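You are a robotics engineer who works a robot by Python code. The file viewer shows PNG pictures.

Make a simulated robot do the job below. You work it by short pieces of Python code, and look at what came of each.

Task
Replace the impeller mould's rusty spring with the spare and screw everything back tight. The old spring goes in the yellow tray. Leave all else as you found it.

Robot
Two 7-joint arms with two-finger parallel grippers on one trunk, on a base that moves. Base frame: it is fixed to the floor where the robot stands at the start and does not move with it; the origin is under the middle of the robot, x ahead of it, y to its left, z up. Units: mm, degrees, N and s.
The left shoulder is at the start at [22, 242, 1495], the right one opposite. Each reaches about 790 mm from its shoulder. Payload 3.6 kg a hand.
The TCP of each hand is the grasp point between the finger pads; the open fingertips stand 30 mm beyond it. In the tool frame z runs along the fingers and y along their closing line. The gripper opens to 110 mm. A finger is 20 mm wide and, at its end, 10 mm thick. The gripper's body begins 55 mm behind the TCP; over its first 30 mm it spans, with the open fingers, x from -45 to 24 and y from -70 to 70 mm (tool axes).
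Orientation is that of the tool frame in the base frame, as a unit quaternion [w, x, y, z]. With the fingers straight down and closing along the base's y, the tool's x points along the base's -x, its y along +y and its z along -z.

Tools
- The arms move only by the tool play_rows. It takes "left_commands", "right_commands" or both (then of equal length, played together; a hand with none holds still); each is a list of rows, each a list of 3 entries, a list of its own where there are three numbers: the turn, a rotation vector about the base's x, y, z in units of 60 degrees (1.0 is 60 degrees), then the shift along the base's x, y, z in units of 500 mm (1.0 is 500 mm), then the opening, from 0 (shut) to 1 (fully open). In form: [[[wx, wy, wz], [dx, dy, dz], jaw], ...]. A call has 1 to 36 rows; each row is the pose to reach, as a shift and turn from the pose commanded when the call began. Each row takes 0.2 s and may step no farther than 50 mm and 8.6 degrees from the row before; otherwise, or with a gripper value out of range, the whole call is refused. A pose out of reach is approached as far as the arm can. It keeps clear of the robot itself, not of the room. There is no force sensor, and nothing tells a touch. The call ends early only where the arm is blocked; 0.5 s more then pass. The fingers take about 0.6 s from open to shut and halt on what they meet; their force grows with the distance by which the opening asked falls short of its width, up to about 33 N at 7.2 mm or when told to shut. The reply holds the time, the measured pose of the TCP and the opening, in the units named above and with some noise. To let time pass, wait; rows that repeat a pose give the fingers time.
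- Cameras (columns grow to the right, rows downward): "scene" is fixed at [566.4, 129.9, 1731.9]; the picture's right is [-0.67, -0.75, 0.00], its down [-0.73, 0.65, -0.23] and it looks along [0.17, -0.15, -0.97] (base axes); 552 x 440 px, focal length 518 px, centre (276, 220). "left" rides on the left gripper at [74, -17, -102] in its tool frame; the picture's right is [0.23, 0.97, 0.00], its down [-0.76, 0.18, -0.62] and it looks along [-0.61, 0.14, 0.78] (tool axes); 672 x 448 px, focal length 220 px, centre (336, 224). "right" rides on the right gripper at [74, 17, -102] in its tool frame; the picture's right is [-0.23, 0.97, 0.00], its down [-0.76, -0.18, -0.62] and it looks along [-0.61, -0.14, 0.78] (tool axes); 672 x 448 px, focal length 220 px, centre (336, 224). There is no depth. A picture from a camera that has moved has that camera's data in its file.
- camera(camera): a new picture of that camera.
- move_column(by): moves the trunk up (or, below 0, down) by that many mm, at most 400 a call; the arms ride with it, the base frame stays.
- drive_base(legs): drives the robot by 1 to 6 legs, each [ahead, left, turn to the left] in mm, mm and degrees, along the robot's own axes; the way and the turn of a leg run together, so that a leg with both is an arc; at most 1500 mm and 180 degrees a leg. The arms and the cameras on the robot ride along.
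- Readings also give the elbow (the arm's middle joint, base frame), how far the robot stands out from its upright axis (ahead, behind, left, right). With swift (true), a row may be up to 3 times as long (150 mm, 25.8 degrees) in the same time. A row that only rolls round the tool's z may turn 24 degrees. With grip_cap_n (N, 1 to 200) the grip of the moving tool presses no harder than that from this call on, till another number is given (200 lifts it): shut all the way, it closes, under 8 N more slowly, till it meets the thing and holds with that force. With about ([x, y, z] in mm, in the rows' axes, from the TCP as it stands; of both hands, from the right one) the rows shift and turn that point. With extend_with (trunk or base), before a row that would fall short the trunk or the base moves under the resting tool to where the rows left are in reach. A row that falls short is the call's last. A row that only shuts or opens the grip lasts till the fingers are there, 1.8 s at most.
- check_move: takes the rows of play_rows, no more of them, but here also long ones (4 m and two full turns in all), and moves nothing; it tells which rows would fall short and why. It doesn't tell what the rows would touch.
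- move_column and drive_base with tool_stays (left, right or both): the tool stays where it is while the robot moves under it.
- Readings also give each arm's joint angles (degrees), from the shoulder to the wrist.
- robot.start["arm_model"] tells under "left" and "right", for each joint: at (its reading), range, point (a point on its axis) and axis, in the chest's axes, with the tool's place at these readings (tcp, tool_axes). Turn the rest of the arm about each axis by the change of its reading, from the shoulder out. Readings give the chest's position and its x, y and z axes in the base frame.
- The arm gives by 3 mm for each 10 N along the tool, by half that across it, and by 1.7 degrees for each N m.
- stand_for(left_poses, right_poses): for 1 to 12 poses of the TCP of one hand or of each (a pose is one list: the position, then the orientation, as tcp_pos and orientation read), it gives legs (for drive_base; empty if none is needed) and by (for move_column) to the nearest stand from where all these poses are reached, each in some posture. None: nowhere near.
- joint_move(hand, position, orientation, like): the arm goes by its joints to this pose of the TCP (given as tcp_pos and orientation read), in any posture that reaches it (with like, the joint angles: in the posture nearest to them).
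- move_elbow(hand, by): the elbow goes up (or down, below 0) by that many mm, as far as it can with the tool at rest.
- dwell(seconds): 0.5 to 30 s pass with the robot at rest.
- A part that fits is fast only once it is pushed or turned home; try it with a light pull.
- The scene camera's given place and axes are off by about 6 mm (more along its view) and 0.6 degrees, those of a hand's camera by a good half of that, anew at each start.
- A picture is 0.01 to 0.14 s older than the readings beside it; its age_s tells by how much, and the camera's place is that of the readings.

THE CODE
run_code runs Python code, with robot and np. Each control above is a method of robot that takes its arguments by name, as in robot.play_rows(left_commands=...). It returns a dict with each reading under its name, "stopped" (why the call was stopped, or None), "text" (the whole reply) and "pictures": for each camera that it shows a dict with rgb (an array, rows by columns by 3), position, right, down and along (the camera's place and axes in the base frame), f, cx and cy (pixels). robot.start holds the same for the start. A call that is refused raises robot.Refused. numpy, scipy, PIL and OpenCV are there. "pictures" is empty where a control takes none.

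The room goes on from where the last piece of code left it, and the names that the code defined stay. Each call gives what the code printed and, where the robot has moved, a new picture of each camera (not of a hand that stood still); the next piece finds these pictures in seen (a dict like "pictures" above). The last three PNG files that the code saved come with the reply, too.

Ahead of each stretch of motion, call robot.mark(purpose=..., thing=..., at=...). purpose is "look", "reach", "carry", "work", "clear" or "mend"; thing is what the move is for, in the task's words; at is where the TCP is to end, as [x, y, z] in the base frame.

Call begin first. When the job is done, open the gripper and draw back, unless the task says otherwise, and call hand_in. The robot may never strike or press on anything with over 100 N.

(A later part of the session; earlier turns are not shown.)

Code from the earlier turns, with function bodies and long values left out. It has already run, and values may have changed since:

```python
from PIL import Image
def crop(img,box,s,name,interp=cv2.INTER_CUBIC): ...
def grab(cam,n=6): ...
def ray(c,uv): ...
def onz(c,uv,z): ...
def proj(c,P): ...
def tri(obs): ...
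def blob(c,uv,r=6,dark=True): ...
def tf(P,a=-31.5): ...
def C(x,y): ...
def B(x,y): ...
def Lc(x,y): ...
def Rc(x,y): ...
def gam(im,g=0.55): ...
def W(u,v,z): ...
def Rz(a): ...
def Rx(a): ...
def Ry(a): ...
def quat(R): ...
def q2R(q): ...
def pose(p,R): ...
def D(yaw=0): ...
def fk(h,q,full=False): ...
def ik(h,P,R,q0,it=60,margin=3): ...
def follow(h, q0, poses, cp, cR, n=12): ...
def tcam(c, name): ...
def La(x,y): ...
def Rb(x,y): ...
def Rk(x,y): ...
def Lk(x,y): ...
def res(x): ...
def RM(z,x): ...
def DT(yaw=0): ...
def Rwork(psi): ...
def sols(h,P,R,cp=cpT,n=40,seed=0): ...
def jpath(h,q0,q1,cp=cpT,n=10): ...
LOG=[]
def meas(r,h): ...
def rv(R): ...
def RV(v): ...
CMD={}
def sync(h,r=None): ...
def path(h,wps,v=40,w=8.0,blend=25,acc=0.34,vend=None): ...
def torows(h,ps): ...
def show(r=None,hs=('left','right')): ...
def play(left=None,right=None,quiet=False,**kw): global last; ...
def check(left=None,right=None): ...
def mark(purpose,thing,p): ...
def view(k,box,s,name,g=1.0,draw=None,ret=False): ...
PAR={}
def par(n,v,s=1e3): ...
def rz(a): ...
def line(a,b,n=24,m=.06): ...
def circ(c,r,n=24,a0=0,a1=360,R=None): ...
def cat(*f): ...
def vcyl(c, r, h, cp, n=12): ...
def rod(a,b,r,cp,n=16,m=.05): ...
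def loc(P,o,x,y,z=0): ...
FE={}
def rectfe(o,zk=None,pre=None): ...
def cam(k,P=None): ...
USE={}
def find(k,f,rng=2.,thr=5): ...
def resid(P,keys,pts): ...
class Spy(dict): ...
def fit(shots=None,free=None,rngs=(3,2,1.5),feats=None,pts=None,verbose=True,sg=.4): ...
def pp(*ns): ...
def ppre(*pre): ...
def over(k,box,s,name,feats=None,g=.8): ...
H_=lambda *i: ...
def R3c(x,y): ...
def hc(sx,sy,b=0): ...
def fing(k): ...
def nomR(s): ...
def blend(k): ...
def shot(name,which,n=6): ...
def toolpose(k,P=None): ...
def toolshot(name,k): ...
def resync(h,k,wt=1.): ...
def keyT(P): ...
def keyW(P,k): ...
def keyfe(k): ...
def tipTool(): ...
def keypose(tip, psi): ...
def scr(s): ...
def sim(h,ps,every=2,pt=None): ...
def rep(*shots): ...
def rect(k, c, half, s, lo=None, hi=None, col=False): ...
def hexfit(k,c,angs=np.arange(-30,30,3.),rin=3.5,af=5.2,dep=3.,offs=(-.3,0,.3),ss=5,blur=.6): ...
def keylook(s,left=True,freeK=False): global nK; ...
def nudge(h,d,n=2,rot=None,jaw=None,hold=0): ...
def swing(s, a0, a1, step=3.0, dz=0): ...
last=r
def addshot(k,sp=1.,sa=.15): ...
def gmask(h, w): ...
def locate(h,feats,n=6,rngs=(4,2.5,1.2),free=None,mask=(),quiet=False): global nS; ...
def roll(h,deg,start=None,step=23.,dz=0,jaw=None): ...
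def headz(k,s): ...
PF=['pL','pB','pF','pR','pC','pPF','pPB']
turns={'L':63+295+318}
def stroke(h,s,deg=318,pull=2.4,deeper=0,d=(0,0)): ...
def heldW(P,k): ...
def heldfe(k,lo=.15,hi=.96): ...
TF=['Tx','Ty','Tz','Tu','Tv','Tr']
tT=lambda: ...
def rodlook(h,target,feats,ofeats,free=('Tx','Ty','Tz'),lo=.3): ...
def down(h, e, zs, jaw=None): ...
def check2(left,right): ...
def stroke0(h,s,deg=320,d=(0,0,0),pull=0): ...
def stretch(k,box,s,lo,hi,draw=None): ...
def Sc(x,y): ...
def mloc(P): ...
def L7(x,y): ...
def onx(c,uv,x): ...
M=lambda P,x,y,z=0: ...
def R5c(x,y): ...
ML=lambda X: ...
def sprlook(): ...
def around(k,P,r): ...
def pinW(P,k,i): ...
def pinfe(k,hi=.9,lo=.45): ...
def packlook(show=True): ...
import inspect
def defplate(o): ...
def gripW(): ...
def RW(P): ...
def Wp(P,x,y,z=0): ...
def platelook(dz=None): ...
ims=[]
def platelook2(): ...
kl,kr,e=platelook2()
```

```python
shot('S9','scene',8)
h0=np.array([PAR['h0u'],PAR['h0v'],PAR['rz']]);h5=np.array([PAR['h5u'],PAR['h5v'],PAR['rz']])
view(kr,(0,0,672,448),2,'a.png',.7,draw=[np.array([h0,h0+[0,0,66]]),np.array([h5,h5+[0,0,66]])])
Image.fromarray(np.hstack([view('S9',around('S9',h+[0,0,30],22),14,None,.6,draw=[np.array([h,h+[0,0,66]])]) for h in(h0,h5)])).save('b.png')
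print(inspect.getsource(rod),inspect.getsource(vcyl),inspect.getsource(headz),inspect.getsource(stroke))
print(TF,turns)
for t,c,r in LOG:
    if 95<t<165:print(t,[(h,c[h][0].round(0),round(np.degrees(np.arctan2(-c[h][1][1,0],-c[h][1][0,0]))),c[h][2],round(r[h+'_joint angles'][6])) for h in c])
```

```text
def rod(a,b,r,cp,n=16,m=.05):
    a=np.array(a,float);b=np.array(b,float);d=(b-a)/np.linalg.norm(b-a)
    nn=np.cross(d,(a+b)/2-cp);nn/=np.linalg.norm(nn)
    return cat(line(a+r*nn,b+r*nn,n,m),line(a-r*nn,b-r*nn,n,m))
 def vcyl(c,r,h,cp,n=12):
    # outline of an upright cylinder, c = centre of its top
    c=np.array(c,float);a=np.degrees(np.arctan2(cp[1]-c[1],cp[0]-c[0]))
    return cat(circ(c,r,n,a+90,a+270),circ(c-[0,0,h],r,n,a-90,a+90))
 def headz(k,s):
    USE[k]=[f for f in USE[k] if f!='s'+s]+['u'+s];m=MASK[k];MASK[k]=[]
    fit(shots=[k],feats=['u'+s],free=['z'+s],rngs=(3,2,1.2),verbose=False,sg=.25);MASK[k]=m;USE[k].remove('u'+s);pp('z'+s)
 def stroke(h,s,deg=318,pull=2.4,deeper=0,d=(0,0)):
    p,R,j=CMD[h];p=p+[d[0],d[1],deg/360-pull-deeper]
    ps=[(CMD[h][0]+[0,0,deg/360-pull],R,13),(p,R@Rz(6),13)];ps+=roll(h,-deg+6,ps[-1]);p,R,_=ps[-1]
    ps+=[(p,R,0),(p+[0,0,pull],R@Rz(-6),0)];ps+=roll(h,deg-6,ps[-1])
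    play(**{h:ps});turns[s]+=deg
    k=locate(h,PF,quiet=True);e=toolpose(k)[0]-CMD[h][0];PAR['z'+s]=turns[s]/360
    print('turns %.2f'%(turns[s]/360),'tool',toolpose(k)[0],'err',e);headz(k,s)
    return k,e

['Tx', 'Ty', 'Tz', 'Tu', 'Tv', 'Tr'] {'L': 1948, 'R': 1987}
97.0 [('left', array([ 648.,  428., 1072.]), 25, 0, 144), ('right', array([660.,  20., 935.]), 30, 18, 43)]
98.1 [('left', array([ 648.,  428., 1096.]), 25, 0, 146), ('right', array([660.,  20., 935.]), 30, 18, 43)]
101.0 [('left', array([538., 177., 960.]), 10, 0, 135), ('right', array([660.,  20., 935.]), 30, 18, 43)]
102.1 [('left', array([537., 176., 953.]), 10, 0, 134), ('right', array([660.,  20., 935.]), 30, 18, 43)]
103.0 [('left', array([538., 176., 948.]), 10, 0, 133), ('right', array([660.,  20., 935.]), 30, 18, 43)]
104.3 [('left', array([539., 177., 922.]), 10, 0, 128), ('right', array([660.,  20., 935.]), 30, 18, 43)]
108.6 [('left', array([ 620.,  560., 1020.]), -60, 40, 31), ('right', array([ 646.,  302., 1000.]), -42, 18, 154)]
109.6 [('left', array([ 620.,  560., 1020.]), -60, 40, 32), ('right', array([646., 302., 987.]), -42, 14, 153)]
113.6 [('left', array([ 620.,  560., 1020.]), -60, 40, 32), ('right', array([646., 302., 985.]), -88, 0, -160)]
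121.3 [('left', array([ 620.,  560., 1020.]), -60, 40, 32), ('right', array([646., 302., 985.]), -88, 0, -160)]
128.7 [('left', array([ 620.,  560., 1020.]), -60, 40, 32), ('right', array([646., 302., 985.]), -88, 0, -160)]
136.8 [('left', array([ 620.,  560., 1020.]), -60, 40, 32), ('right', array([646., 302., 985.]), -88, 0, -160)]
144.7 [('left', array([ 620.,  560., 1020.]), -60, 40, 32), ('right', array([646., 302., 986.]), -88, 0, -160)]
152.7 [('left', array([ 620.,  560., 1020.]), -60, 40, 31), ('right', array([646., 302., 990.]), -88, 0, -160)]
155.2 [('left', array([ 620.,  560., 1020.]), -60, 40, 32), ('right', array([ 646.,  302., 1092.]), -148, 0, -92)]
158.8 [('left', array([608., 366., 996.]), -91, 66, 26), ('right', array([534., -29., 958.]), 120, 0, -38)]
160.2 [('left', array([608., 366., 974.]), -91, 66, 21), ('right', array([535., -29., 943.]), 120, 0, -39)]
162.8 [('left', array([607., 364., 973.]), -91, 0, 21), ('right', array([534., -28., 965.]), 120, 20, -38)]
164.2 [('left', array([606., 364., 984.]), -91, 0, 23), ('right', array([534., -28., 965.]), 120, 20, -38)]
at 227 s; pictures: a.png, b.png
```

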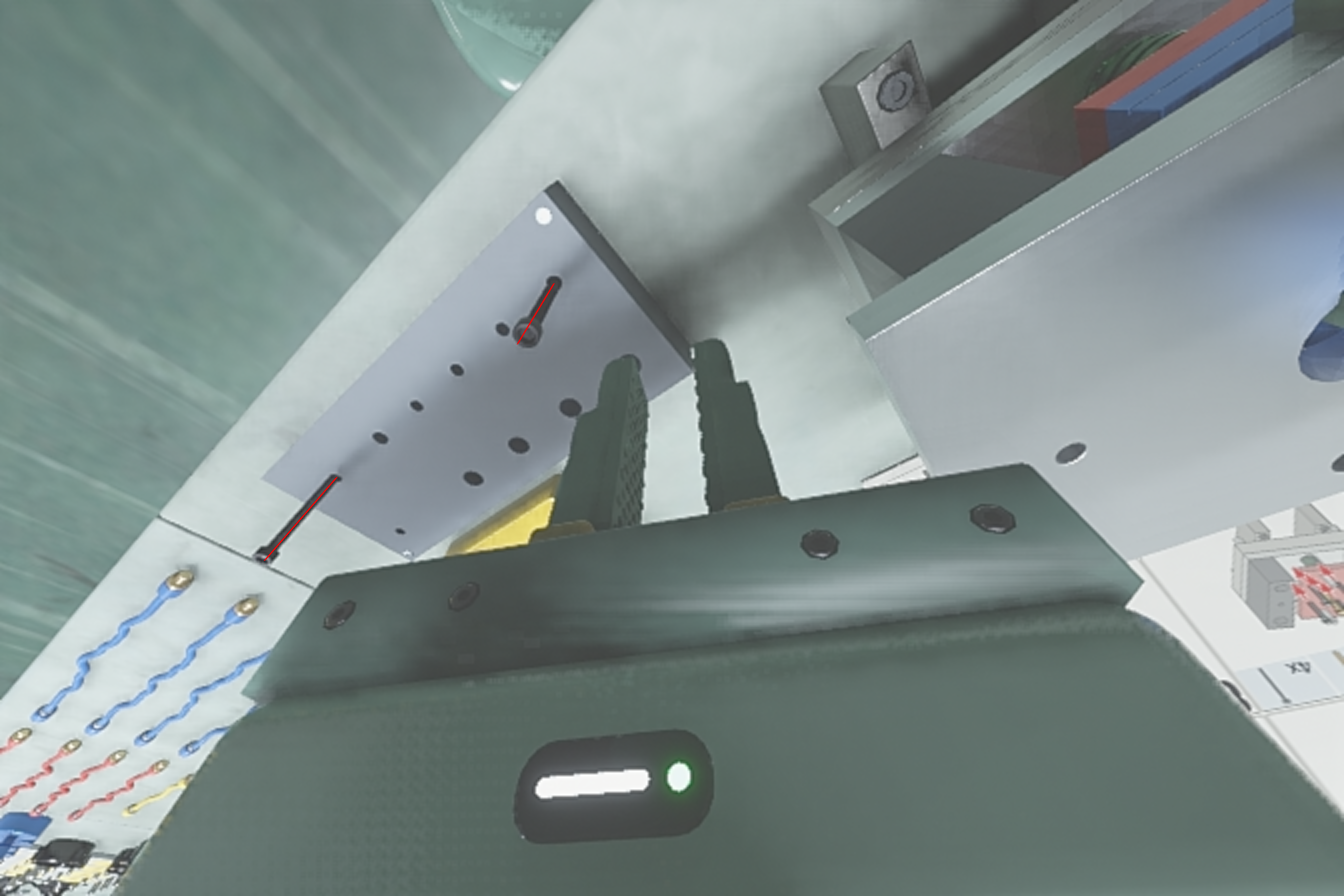

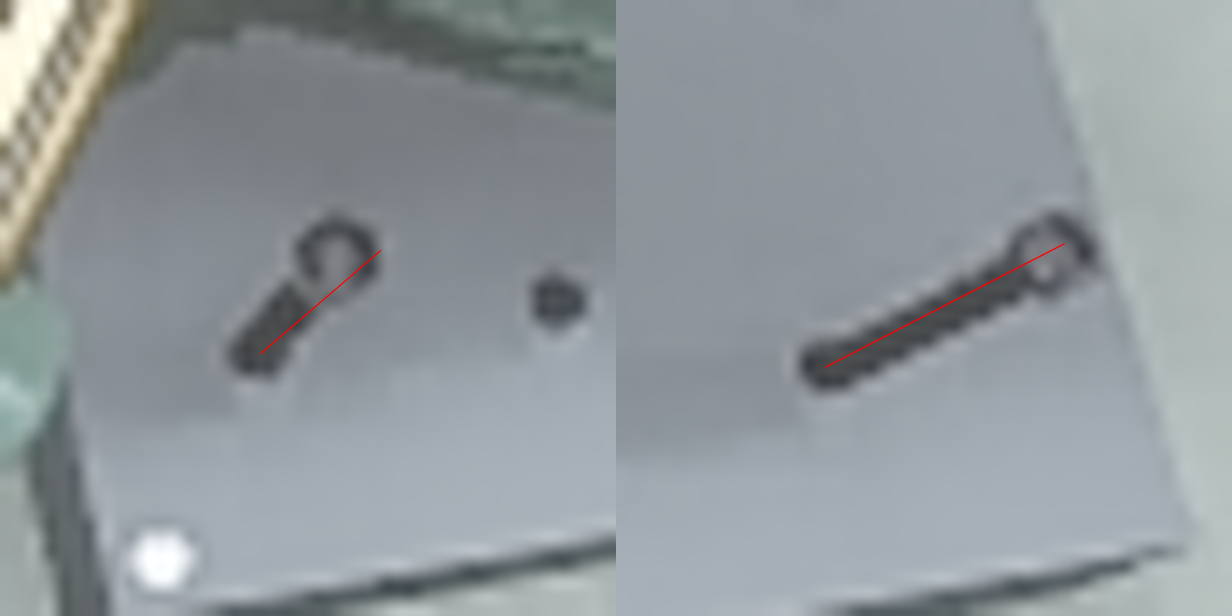

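```python
def defrs(n,h):
    for a,v,s in (('bu',h[0],.4),('bv',h[1],.4),('tu',h[0],4),('tv',h[1],4),('tz',899.,1.)):par(n+a,v,s)
    def ax(P):
        b=np.array([P[n+'bu'],P[n+'bv'],P['rz']]);t=np.array([P[n+'tu'],P[n+'tv'],P[n+'tz']]);return b,t,(t-b)/np.linalg.norm(t-b)
    def sh(P,cp):
        b,t,d=ax(P);return rod(b+4*d,t-22*d,2.85,cp,10,0)
    def hd(P,cp):
        b,t,d=ax(P);w=cp-t;w-=d*(w@d);w/=np.linalg.norm(w);R=np.stack([w,np.cross(d,w),d],1)
        return cat(circ(t,P['sr'],14,90,270,R),circ(t-6*d,P['sr'],3,-90,-55,R),circ(t-6*d,P['sr'],3,55,90,R))
    FE[n+'s']=sh;FE[n+'h']=hd;return [n+'s',n+'h']
X0=defrs('x0',h0);X5=defrs('x5',h5)
PAR['x0tv']+=4;PAR['x0tu']+=1
XP=lambda n:[n+a for a in('bu','bv','tu','tv','tz')]
kr=locate('right',['ftR','rL','rF','rR']+H_(1,2,3,4,7,8,9,10))
addshot('S9',.3,.05) if 'S9.0' not in PAR else None
USE['S9']=['rF','rR','rB']+H_(1,2,3,4,9,10)
fit(shots=['S9'],free=lambda n:n.startswith('S9.'),sg=.25)
USE[kr]+=X0+X5;USE['S9']+=X0+X5
fit(shots=[kr,'S9'],free=lambda n:n[:2] in('x0','x5'),rngs=(2.5,2,1.2),sg=.25);pp(*XP('x0'));pp(*XP('x5'));print(h0,h5)
Image.fromarray(np.vstack([np.hstack([over(q,around(q,h+[0,0,35],28),9,None,X0+X5,.6) for h in(h0,h5)]) for q in(kr,'S9')])).save('b.png')
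```

```text
R182 ftR:16/0.20 rL:24/0.10 rF:20/0.15 rR:22/0.12 h1:16/0.14 h2:16/0.14 h3:16/0.05 h4:16/0.10 h7:5/0.08 h8:16/0.12 h9:16/0.18 h10:16/0.06 [ 0.76  0.06 -0.25 -0.02  0.05 -0.04]
R182 tool [575.87 217.95 947.58] err [-2.13 -2.05 -0.42] rot [ 0.16  0.26 -0.4 ]
S9 rF:24/0.05 rR:24/0.06 rB:13/0.90 h1:16/0.07 h2:16/0.04 h3:16/0.05 h4:16/0.08 h9:16/0.05 h10:16/0.11 [-0.22  0.41  0.91  0.   -0.02 -0.02]
R182 ftR:16/0.19 rL:24/0.10 rF:20/0.15 rR:22/0.12 h1:16/0.13 h2:16/0.14 h3:16/0.05 h4:16/0.10 h7:5/0.08 h8:16/0.12 h9:16/0.18 h10:16/0.06 x0s:20/0.09 x0h:20/0.10 x5s:20/0.18 x5h:17/0.35 [ 0.76  0.06 -0.25 -0.02  0.05 -0.04]
S9 rF:24/0.06 rR:24/0.06 rB:12/0.75 h1:16/0.07 h2:16/0.04 h3:16/0.05 h4:16/0.08 h9:16/0.05 h10:16/0.11 x0s:20/0.18 x0h:20/0.05 x5s:20/0.04 x5h:20/0.10 [-0.22  0.41  0.91  0.   -0.02 -0.02]
x0bu=538.82(0.15) x0bv=177.35(0.32) x0tu=538.74(0.11) x0tv=182.06(0.30) x0tz=900.17(0.54)
x5bu=534.07(0.13) x5bv=-28.34(0.38) x5tu=533.87(0.11) x5tv=-27.97(0.30) x5tz=899.42(0.22)
[538.55 176.93 833.44] [534.8  -28.26 833.44]
at 227 s; pictures: b.png
```

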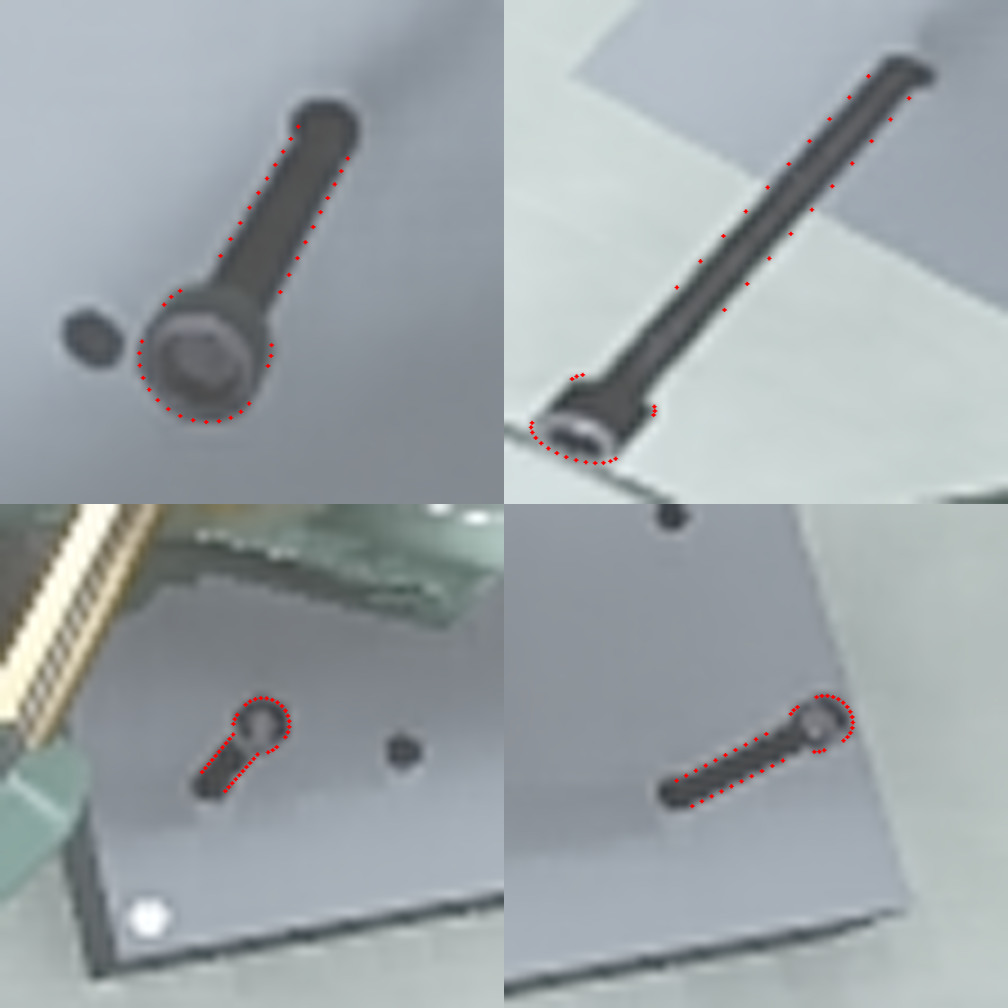

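```python
p,R,j=CMD['left'];sv=list(CMD['left'])
gL=np.array([538.7,177.3,922.]);gR=np.array([534.1,-28.2,922.])
CMD['left']=[p+[0,0,-.5],R,65]
pl=path('left',[(p+[0,0,42],R,65),((570,260,1008),DT(-45),30),(gL+[0,0,55],DT(0),24),(gL+[0,0,16],DT(0),24)],blend=22)
CMD['left']=sv
prr=path('right',[((560,120,965),DT(20),20),(gR+[0,0,45],DT(90),20),(gR+[0,0,16],DT(90),20)],blend=22)
print(len(pl),len(prr));sim('left',pl,2);sim('right',prr,2)
n=max(len(pl),len(prr))
print([int(np.linalg.norm((pl[min(i,len(pl)-1)][0]-prr[min(i,len(prr)-1)][0])[:2])) for i in range(n)])
check2(pl,prr)
```

```text
16 18
0 [607. 366. 984.]  cam [ 591.  440. 1086.] [  39.   20.  -67.  106.   87. -126.   23.] 0.0
2 [ 601.  350. 1012.]  cam [ 577.  421. 1114.] [  43.   18.  -68.  108.   94. -131.   38.] 0.0
4 [ 589.  315. 1011.]  cam [ 547.  377. 1113.] [  44.   13.  -72.  106.   93. -132.   58.] 0.0
6 [ 577.  280. 1009.]  cam [ 520.  328. 1111.] [  44.    7.  -74.  102.   92. -132.   76.] 0.0
8 [ 565.  248. 1003.]  cam [ 497.  279. 1105.] [  44.    2.  -76.   98.   90. -131.   92.] 0.0
10 [555. 219. 993.]  cam [ 481.  232. 1095.] [  42.   -3.  -77.   93.   86. -129.  107.] 0.0
12 [544. 191. 982.]  cam [ 469.  184. 1084.] [  40.   -8.  -78.   87.   81. -127.  120.] 0.0
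14 [539. 177. 951.]  cam [ 466.  160. 1053.] [  37.  -11.  -79.   80.   73. -119.  121.] 0.0
15 [539. 177. 938.]  cam [ 466.  160. 1040.] [  37.  -11.  -80.   78.   71. -116.  119.] 0.0
0 [577. 214. 949.]  cam [ 516.  258. 1051.] [ 58.  29. -98. 110.  82. -94. 138.] 0.0
2 [572. 186. 954.]  cam [ 503.  215. 1056.] [ 59.  35. -99. 114.  81. -93. 124.] 0.0
4 [566. 153. 959.]  cam [ 492.  163. 1061.] [  60.   41. -100.  118.   80.  -91.  106.] 0.0
6 [560. 119. 965.]  cam [ 485.  110. 1067.] [  60.   48. -100.  122.   79.  -89.   88.] 0.0
8 [554.  87. 965.]  cam [ 485.   59. 1067.] [  61.   54. -101.  124.   77.  -85.   68.] 0.0
10 [549.  56. 966.]  cam [ 489.   10. 1068.] [  61.   60. -103.  125.   76.  -82.   48.] 0.0
12 [543.  24. 966.]  cam [ 497.  -36. 1068.] [  61.   66. -104.  126.   75.  -78.   27.] 0.0
14 [538.  -8. 967.]  cam [ 509.  -78. 1069.] [  62.   71. -105.  125.   75.  -74.    5.] 0.0
16 [534. -28. 950.]  cam [ 517. -101. 1052.] [  60.   73. -106.  122.   72.  -69.   -9.] 0.0
17 [534. -28. 938.]  cam [ 517. -101. 1040.] [  59.   71. -106.  120.   71.  -67.   -9.] 0.0
[154, 164, 166, 165, 163, 162, 161, 159, 160, 162, 164, 165, 167, 171, 185, 200, 205, 205]
every row is in reach
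at 227 s; pictures: scene
```

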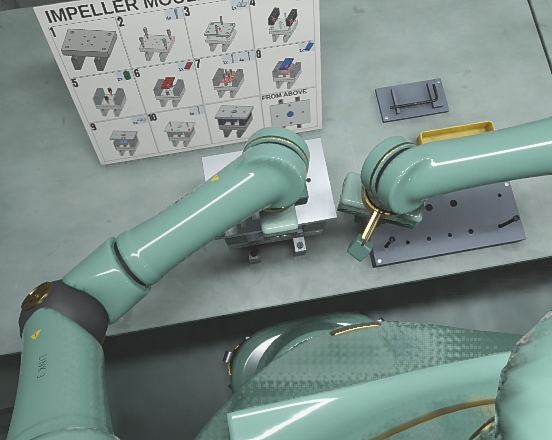

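```python
p,R,j=CMD['left']
mark('clear','top plate',p+[0,0,40])
play(left=[(p+[0,0,-.5],R,0),(p+[0,0,-.5],R,65)],quiet=True)
print(last['left_width'])
mark('reach','screws',gL)
pl=path('left',[(p+[0,0,42],R,65),((570,260,1008),DT(-45),30),(gL+[0,0,55],DT(0),24),(gL+[0,0,16],DT(0),24)],blend=22,v=32,w=7,acc=.22)
prr=path('right',[((555,90,965),DT(15),20),(gR+[0,0,45],DT(75),20),(gR+[0,0,16],DT(75),20)],blend=22,acc=.5,w=8.3)
n=max(len(pl),len(prr));dd=[int(np.linalg.norm((pl[min(i,len(pl)-1)][0]-prr[min(i,len(prr)-1)][0])[:2])) for i in range(n)];print(dd)
assert min(dd[3:])>185
play(left=pl,right=prr)
kl=locate('left',['rL','rF']+H_(1,2,6,7,8)+['pF','ftR']);kr=locate('right',['rR','rF','rB']+H_(2,3,4,9,10))
USE[kl]+=X0;USE[kr]+=X5
fit(shots=[kl,kr,'R182','S9'],feats=X0+X5,free=lambda n:n[:2] in('x0','x5'),rngs=(2.5,2,1.2),sg=.25,verbose=False);pp(*XP('x0'));pp(*XP('x5'))
print(toolpose(kl)[0]-gL,toolpose(kr)[0]-gR)
Image.fromarray(np.hstack([over(q,around(q,h+[0,0,45],60),7,None,USE[q],.6) for q,h in((kl,h0),(kr,h5))])).save('b.png')
```

```text
64.4
[162, 189, 214, 230, 241, 245, 246, 246, 247, 247, 250, 254, 253, 241, 229, 216, 207, 205, 205, 205]
t 232.8 rows 20
left at [537.61 174.75 937.1 ] err [-1.09 -2.55 -0.9 ] rot [ 0.36 -0.02 -0.08] w 24.6 q [  37  -12  -80   77   71 -116  119] el [ 473.  455. 1135.]
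right at [530.83 -29.49 937.8 ] err [-3.27 -1.29 -0.2 ] rot [-0.21  0.3  -0.22] w 18.9 q [  56   72 -104  120   71  -68    6] el [ 402. -224. 1300.]
L183 rL:18/0.07 rF:24/0.09 h1:16/0.33 h2:16/0.30 h6:12/0.07 h7:6/0.04 h8:16/0.09 pF:18/0.08 ftR:14/0.52 [-0.25  0.82  0.3  -0.17 -0.03  0.03]
L183 tool [536.75 175.47 936.95] err [-1.95 -1.83 -1.05] rot [ 0.25 -0.03 -0.01]
R184 rR:24/0.03 rF:7/0.04 rB:5/0.01 h2:0/0.00 h3:0/0.00 h4:0/0.00 h9:0/0.00 h10:16/0.14 [ 0.07 -0.41  0.31 -0.04 -0.02  0.02]
R184 tool [530.45 -30.14 937.75] err [-3.65 -1.94 -0.25] rot [-0.27  0.3  -0.25]
x0bu=538.53(0.11) x0bv=178.29(0.12) x0tu=538.73(0.07) x0tv=181.81(0.07) x0tz=899.46(0.16)
x5bu=533.90(0.10) x5bv=-27.63(0.23) x5tu=533.77(0.07) x5tv=-27.93(0.09) x5tz=899.51(0.11)
[-1.95 -1.83 14.95] [-3.65 -1.94 15.75]
at 233 s; pictures: scene, right, left, b.png
```

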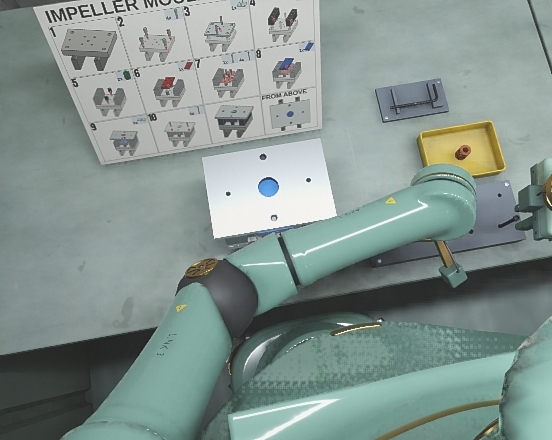

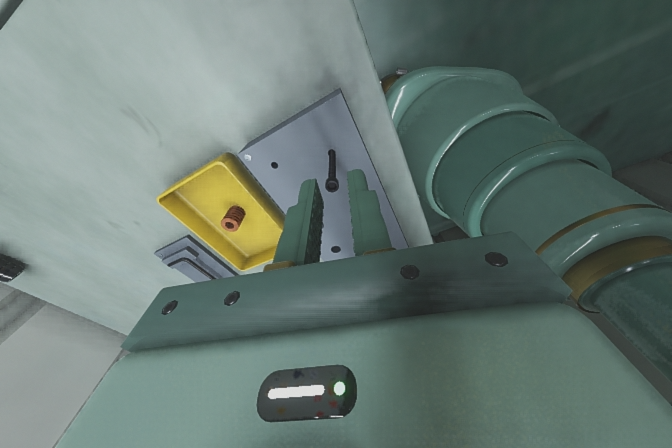

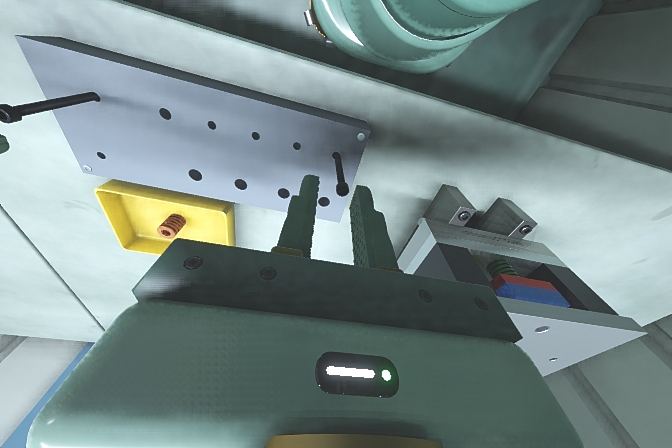

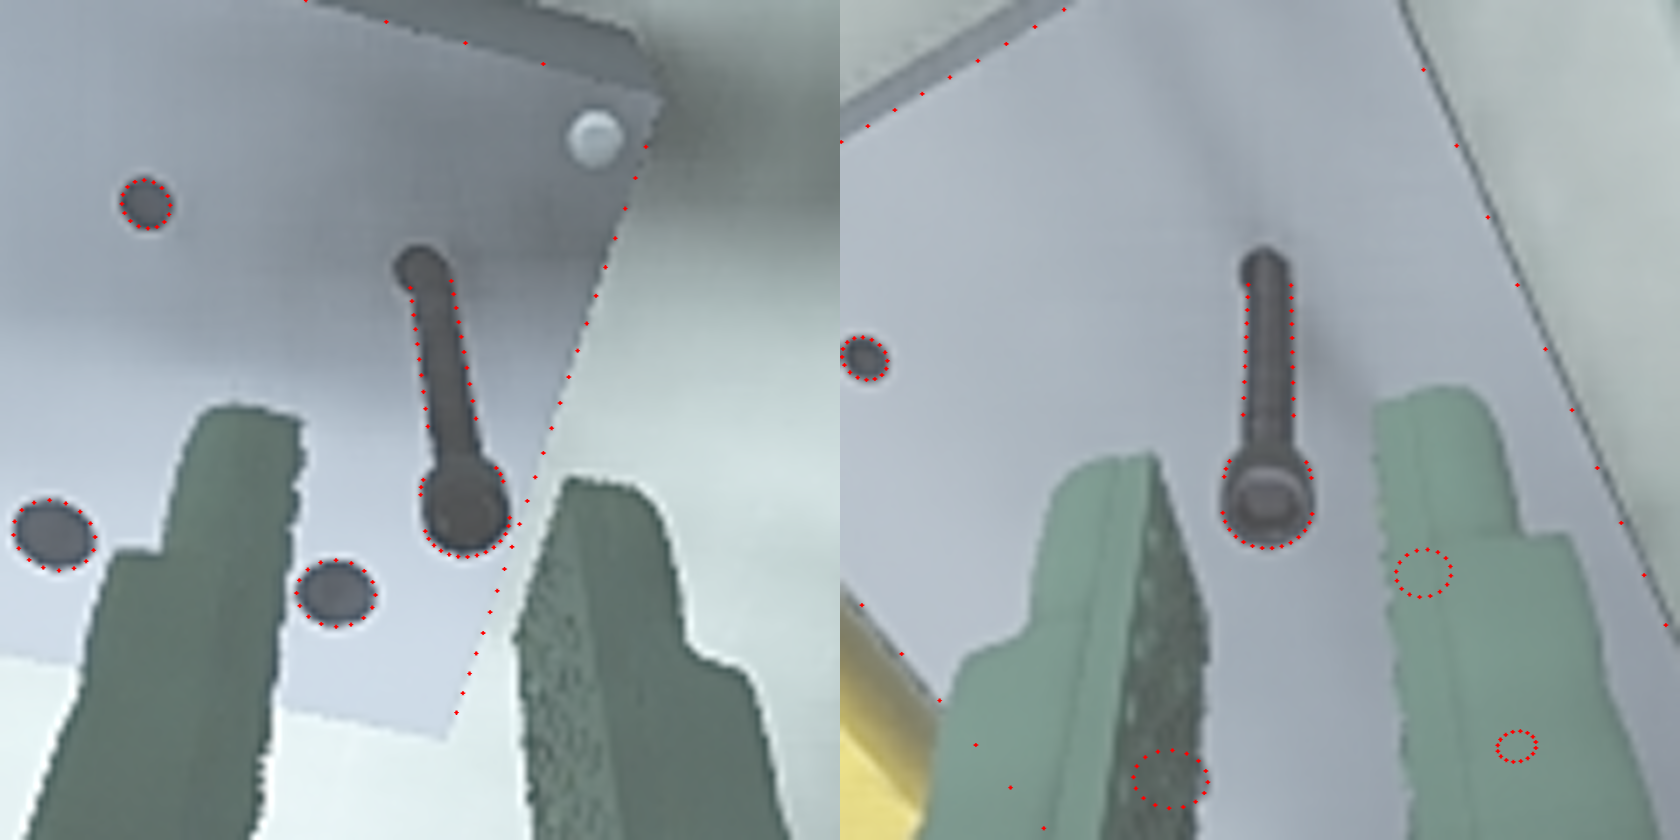

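```python
gL=np.array([538.6,177.0,922.]);gR=np.array([533.9,-27.8,922.])
eL=toolpose(kl)[0]-gL;eR=toolpose(kr)[0]-gR
play(left=down('left',eL,(12,7,2.5,0)),right=down('right',eR,(12,7,2.5,0)))
RL0=['rL','rF']+H_(1,2,6,7,8)+['pF','ftR'];RR5=['rR','rF','rB']+H_(4,9,10)+X5
kl=locate('left',RL0+X0);kr=locate('right',RR5)
eL=toolpose(kl)[0]-gL;eR=toolpose(kr)[0]-gR;print(eL,eR)
Image.fromarray(np.hstack([over(q,around(q,h+[0,0,45],60),7,None,USE[q],.6) for q,h in((kl,h0),(kr,h5))])).save('b.png')
```

```text
t 234.1 rows 4
left at [539.2  177.72 922.  ] err [-1.35 -1.11 -1.05] rot [ 0.36 -0.02 -0.08] w 24.6 q [  36  -12  -81   74   68 -112  116] el [ 470.  456. 1128.]
right at [536.93 -26.81 921.6 ] err [-0.62 -0.95 -0.65] rot [-0.21  0.3  -0.22] w 18.9 q [  55   69 -104  117   70  -67    6] el [ 411. -218. 1288.]
L185 rL:14/0.07 rF:24/0.17 h1:16/0.33 h2:16/0.39 h6:12/0.07 h7:6/0.12 h8:16/0.12 pF:19/0.08 ftR:15/0.59 x0s:19/0.14 x0h:19/0.07 [-0.4   0.04  0.66 -0.12  0.11 -0.07]
L185 tool [538.74 176.7  922.03] err [-1.81 -2.13 -1.02] rot [ 0.24  0.12 -0.09]
R186 rR:24/0.05 rF:9/0.16 rB:5/0.01 h4:0/0.00 h9:1/0.18 h10:16/0.20 x5s:20/0.03 x5h:20/0.11 [-0.08  0.19  0.16  0.06  0.03 -0.01]
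R186 tool [536.26 -26.93 922.03] err [-1.3  -1.07 -0.23] rot [-0.18  0.35 -0.19]
[ 0.14 -0.3   0.03] [2.36 0.87 0.03]
at 234 s; pictures: scene, right, left, b.png
```

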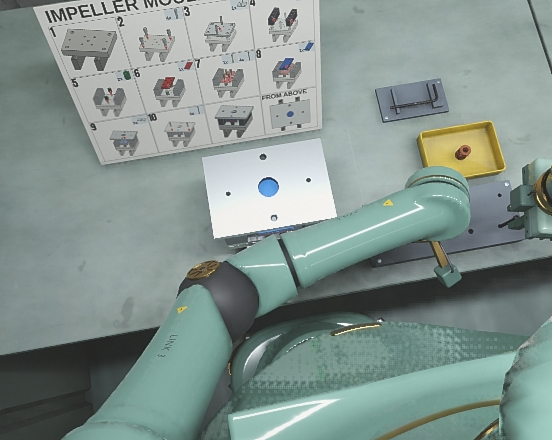

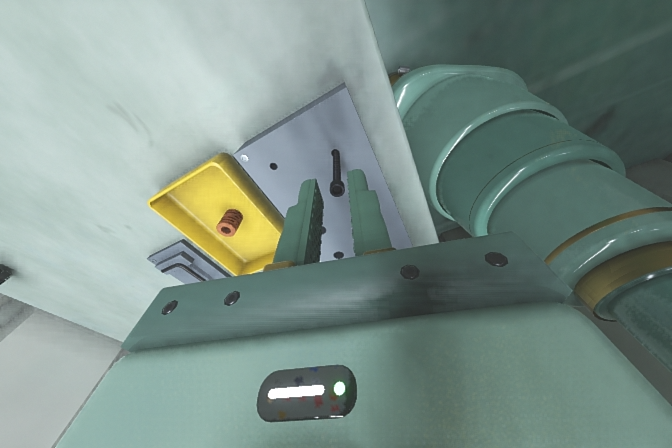

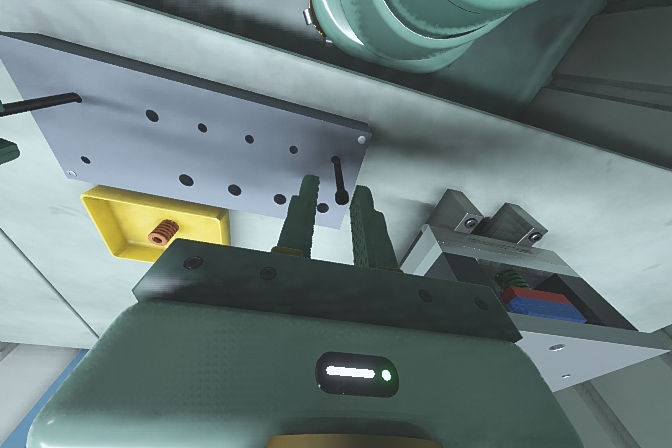

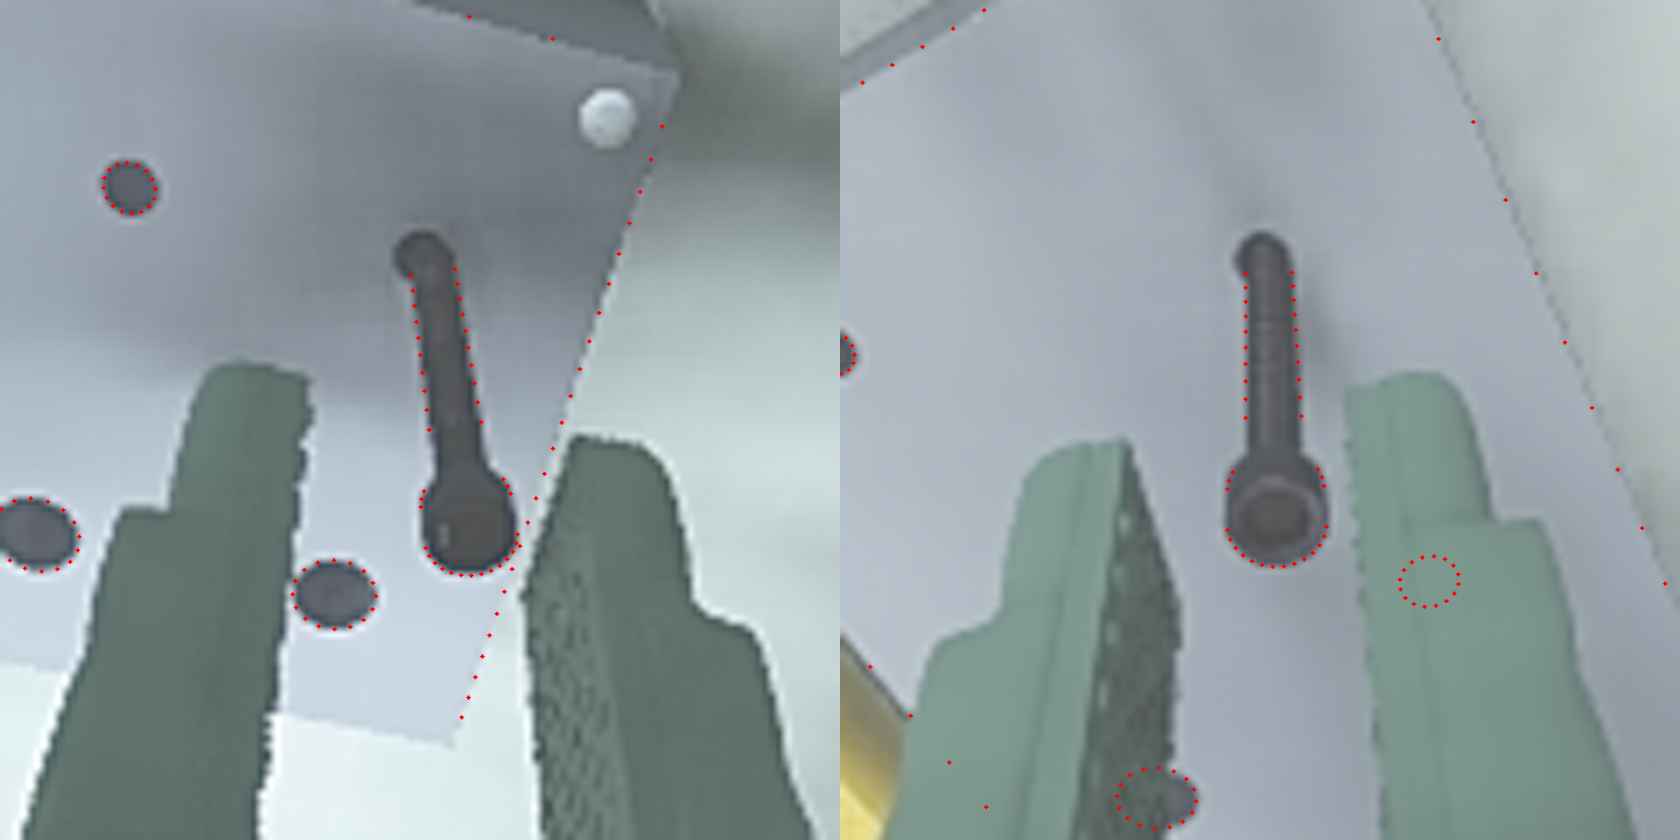

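```python
prr=nudge('right',[-3.0,-1.1,0],2,jaw=15);prr+=[(prr[-1][0],prr[-1][1],0)]
p,R,j=CMD['left'];pl=[(p,R,18),(p,R,15),(p,R,0)]
play(left=pl,right=prr)
kl=locate('left',RL0);kr=locate('right',['rR','rF','rB']+H_(4,9,10))
print(toolpose(kl)[0]-gL,toolpose(kr)[0]-gR)
Image.fromarray(np.hstack([over(q,around(q,h+[0,0,45],60),7,None,USE[q]+X0+X5,.6) for q,h in((kl,h0),(kr,h5))])).save('b.png')
sL=scr('L');sR=scr('R')
pl=path('left',[(CMD['left'][0]+[0,0,60],None,0),((560,215,1085),DT(8),0),((620,370,1095),DT(22),0),((sL[0]+.8,sL[1]+1,1092),DT(25),0),((sL[0]+.8,sL[1]+1,1080),DT(25),0)],blend=18,v=36,acc=.25)
prr=path('right',[(CMD['right'][0]+[0,0,60],None,0),((570,50,1000),DT(120),0),((620,185,1000),DT(180),0)],blend=18,v=36,acc=.25)
sim('left',pl,2,np.array([0,0,118.5]));sim('right',prr,2,np.array([0,0,118.5]))
n=max(len(pl),len(prr));print([int(np.linalg.norm((pl[min(i,len(pl)-1)][0]-prr[min(i,len(prr)-1)][0])[:2])) for i in range(n)])
check2(pl,prr)
```

```text
t 235.0 rows 3
left at [538.68 176.46 921.6 ] err [-1.87 -2.37 -1.45] rot [ 0.33  0.09 -0.08] w 8.8 q [  36  -12  -80   74   69 -112  116] el [ 472.  455. 1130.]
right at [534.93 -28.15 921.2 ] err [ 0.38 -1.19 -1.05] rot [-0.21  0.3  -0.22] w 8.8 q [  55   69 -104  117   69  -66    5] el [ 408. -218. 1287.]
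L187 rL:8/0.04 rF:24/0.08 h1:16/0.34 h2:16/0.35 h6:0/0.00 h7:16/0.06 h8:16/0.06 pF:19/0.16 ftR:13/0.53 [-0.34 -0.06  0.81 -0.04 -0.   -0.  ]
L187 tool [539.04 176.21 922.7 ] err [-1.51 -2.62 -0.35] rot [ 0.28  0.08 -0.05]
R188 rR:24/0.04 rF:12/0.05 rB:6/0.04 h4:0/0.00 h9:0/0.00 h10:16/0.16 [-0.5  -0.11  0.69  0.01  0.02 -0.03]
R188 tool [533.42 -28.88 922.51] err [-1.13 -1.92  0.26] rot [-0.2   0.38 -0.24]
[ 0.44 -0.79  0.7 ] [-0.48 -1.08  0.51]
0 [541. 179. 932.] [541. 179. 813.] cam [ 467.  162. 1034.] [  37.  -11.  -80.   77.   70. -114.  117.] 0.0
2 [541. 179. 975.] [541. 179. 856.] cam [ 468.  162. 1077.] [  38.  -11.  -77.   83.   78. -125.  126.] 0.0
4 [ 551.  199. 1039.] [551. 199. 921.] cam [ 480.  176. 1141.] [  44.   -8.  -74.   94.   96. -141.  144.] 0.0
6 [ 567.  234. 1086.] [567. 234. 968.] cam [ 498.  204. 1188.] [  53.   -2.  -73.  102.  111. -146.  158.] 0.0
8 [ 592.  298. 1090.] [592. 298. 972.] cam [ 526.  262. 1192.] [  54.    9.  -70.  109.  114. -145.  159.] 0.0
10 [ 617.  362. 1094.] [617. 362. 976.] cam [ 555.  320. 1196.] [  53.   20.  -65.  113.  116. -144.  158.] 0.0
12 [ 643.  416. 1092.] [643. 416. 974.] cam [ 583.  371. 1194.] [  50.   27.  -59.  113.  115. -144.  151.] 0.0
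14 [ 649.  429. 1080.] [649. 429. 962.] cam [ 590.  383. 1182.] [  47.   27.  -56.  112.  112. -144.  147.] 0.2
0 [535. -27. 931.] [535. -27. 813.] cam [ 499.  -93. 1033.] [  56.   70. -103.  119.   70.  -67.    6.] 0.1
2 [535. -26. 974.] [535. -26. 856.] cam [ 500.  -93. 1076.] [  60.   75. -102.  126.   76.  -73.    6.] 0.0
4 [546.  -3. 988.] [546.  -3. 869.] cam [ 528.  -75. 1090.] [  63.   71. -101.  127.   79.  -78.   -3.] 0.0
6 [558.  24. 994.] [558.  24. 876.] cam [ 561.  -51. 1096.] [  65.   66. -101.  127.   82.  -82.  -13.] 0.0
8 [ 571.   52. 1000.] [571.  52. 881.] cam [ 594.  -19. 1102.] [  67.   61. -101.  126.   84.  -85.  -25.] 0.0
10 [ 584.   87. 1000.] [584.  87. 881.] cam [ 625.   25. 1102.] [  68.   53. -101.  123.   86.  -87.  -35.] 0.0
12 [ 597.  123. 1000.] [597. 123. 881.] cam [ 654.   74. 1102.] [  69.   46. -101.  119.   88.  -89.  -47.] 0.0
14 [ 610.  158. 1000.] [610. 158. 881.] cam [ 678.  127. 1102.] [  70.   39. -101.  115.   90.  -90.  -60.] 0.0
16 [ 618.  181. 1000.] [618. 181. 881.] cam [ 691.  161. 1102.] [  71.   35. -101.  112.   92.  -91.  -69.] 0.2
17 [ 620.  185. 1000.] [620. 185. 882.] cam [ 693.  168. 1102.] [  71.   34. -101.  111.   92.  -91.  -71.] 0.0
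[205, 205, 205, 203, 201, 199, 209, 228, 246, 261, 276, 291, 297, 289, 273, 259, 250, 245]
every row is in reach
at 235 s; pictures: scene, right, left, b.png
```

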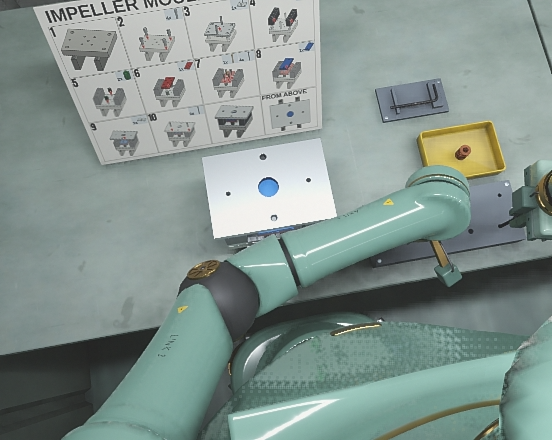

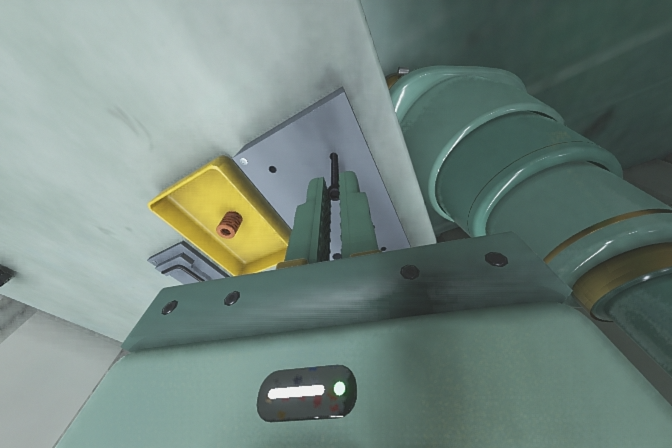

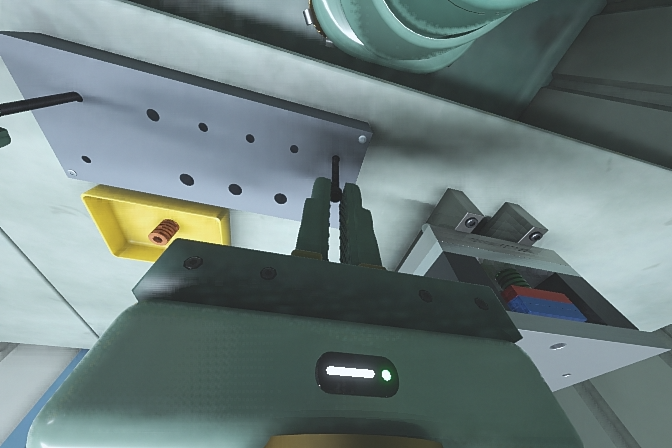

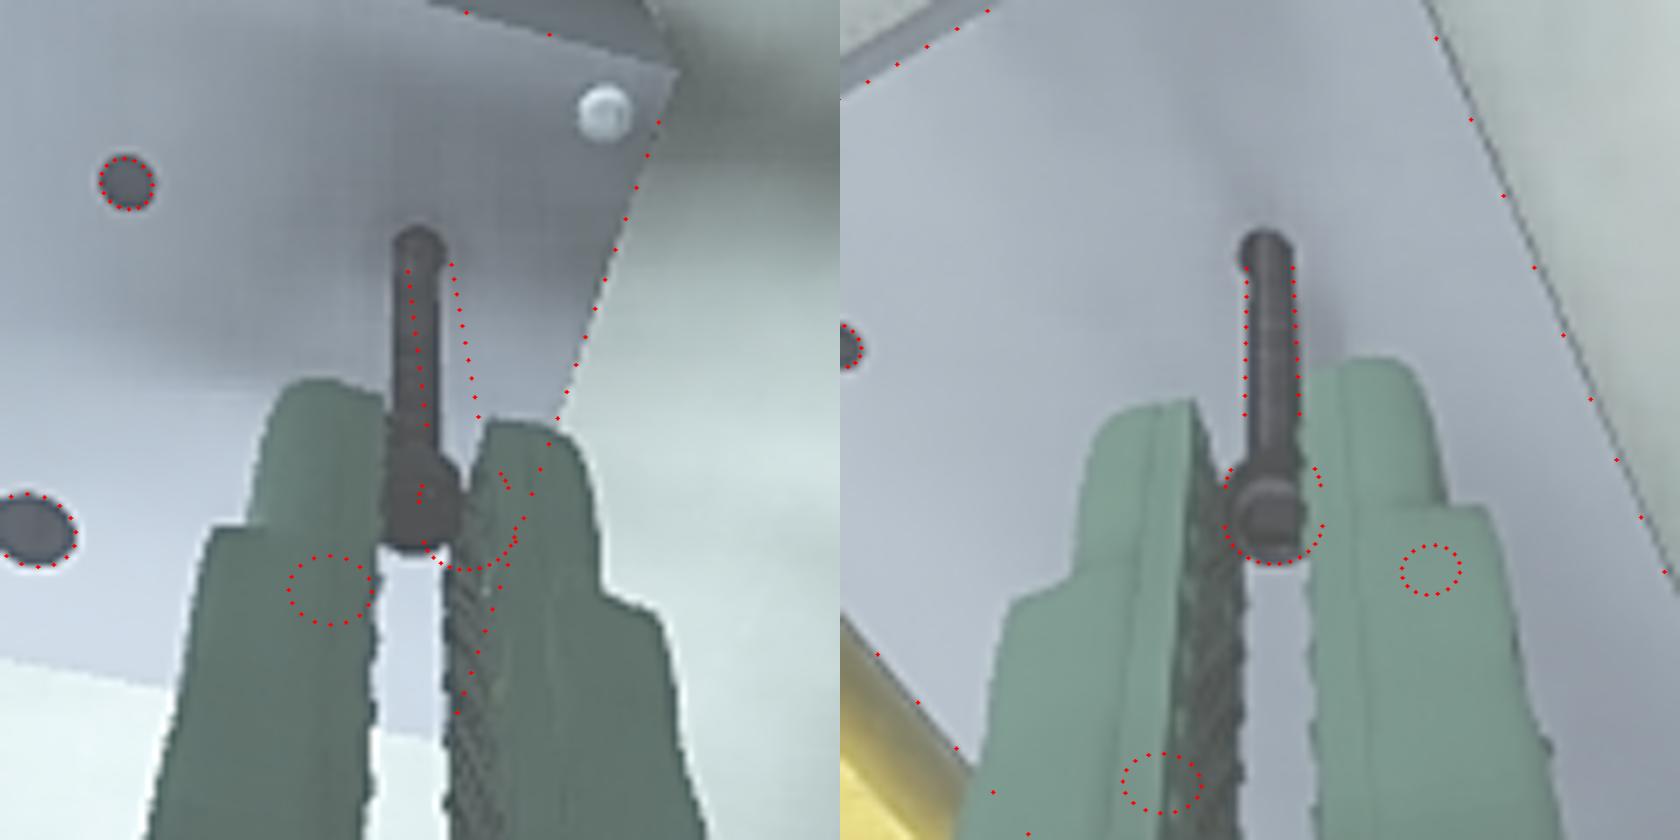

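```python
mark('carry','screws',(sL[0],sL[1],990))
pl=path('left',[(CMD['left'][0]+[0,0,60],None,0),((560,215,1086),DT(3),0),((620,370,1092),DT(14),0),((sL[0]+.5,sL[1]+1,1090),DT(25),0),((sL[0]+.5,sL[1]+1,1080),DT(25),0)],blend=16,v=36,acc=.25)
play(left=pl,right=prr)
FE['hL']=lambda P,cp:circ(loc(P,'p',0,63),3.6);FE['hR']=lambda P,cp:circ(loc(P,'p',0,-63),3.6)
print('hR' in USE.get('R5',[]))
kl=locate('left',PF);kr=locate('right',['pF','pR','pB','pL','pC','pPF','pPB','rL','ftR']+H_(0,1))
over(kl,(150,0,550,300),4,'a.png',None,.7);over(kr,(0,0,672,448),2,'b.png',None,.7)
```

```text
t 239.0 rows 18
left at [ 649.73  427.01 1081.1 ] err [ 1.11 -2.03  1.1 ] rot [ 0.36  0.06 -0.15] w 8.8 q [  55   31  -66  111  110 -131  143] el [ 531.  682. 1216.]
right at [621.44 184.95 999.8 ] err [ 1.44 -0.05 -0.2 ] rot [ 0.03 -0.11 -0.19] w 8.8 q [  72   34 -102  111   92  -90  -70] el [ 556.  -85. 1274.]
True
L189 pL:18/0.15 pB:21/0.62 pF:15/0.24 pR:8/0.49 pC:40/0.24 pPF:24/0.13 pPB:24/0.19 [ 0.15  0.91  0.98  0.02  0.11 -0.  ]
L189 tool [ 650.08  427.99 1081.67] err [ 1.46 -1.05  1.67] rot [ 0.37  0.21 -0.1 ]
R190 pF:24/0.20 pR:24/0.09 pB:12/0.34 pL:11/0.10 pC:40/0.13 pPF:24/0.12 pPB:24/0.25 rL:4/0.53 ftR:2/0.36 h0:0/0.00 h1:16/0.26 [-0.94  0.34 -0.03  0.1  -0.03  0.05]
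R190 tool [620.36 184.83 999.63] err [ 0.36 -0.17 -0.37] rot [ 0.15 -0.16 -0.08]
at 239 s; pictures: scene, right, left, a.png, b.png
```

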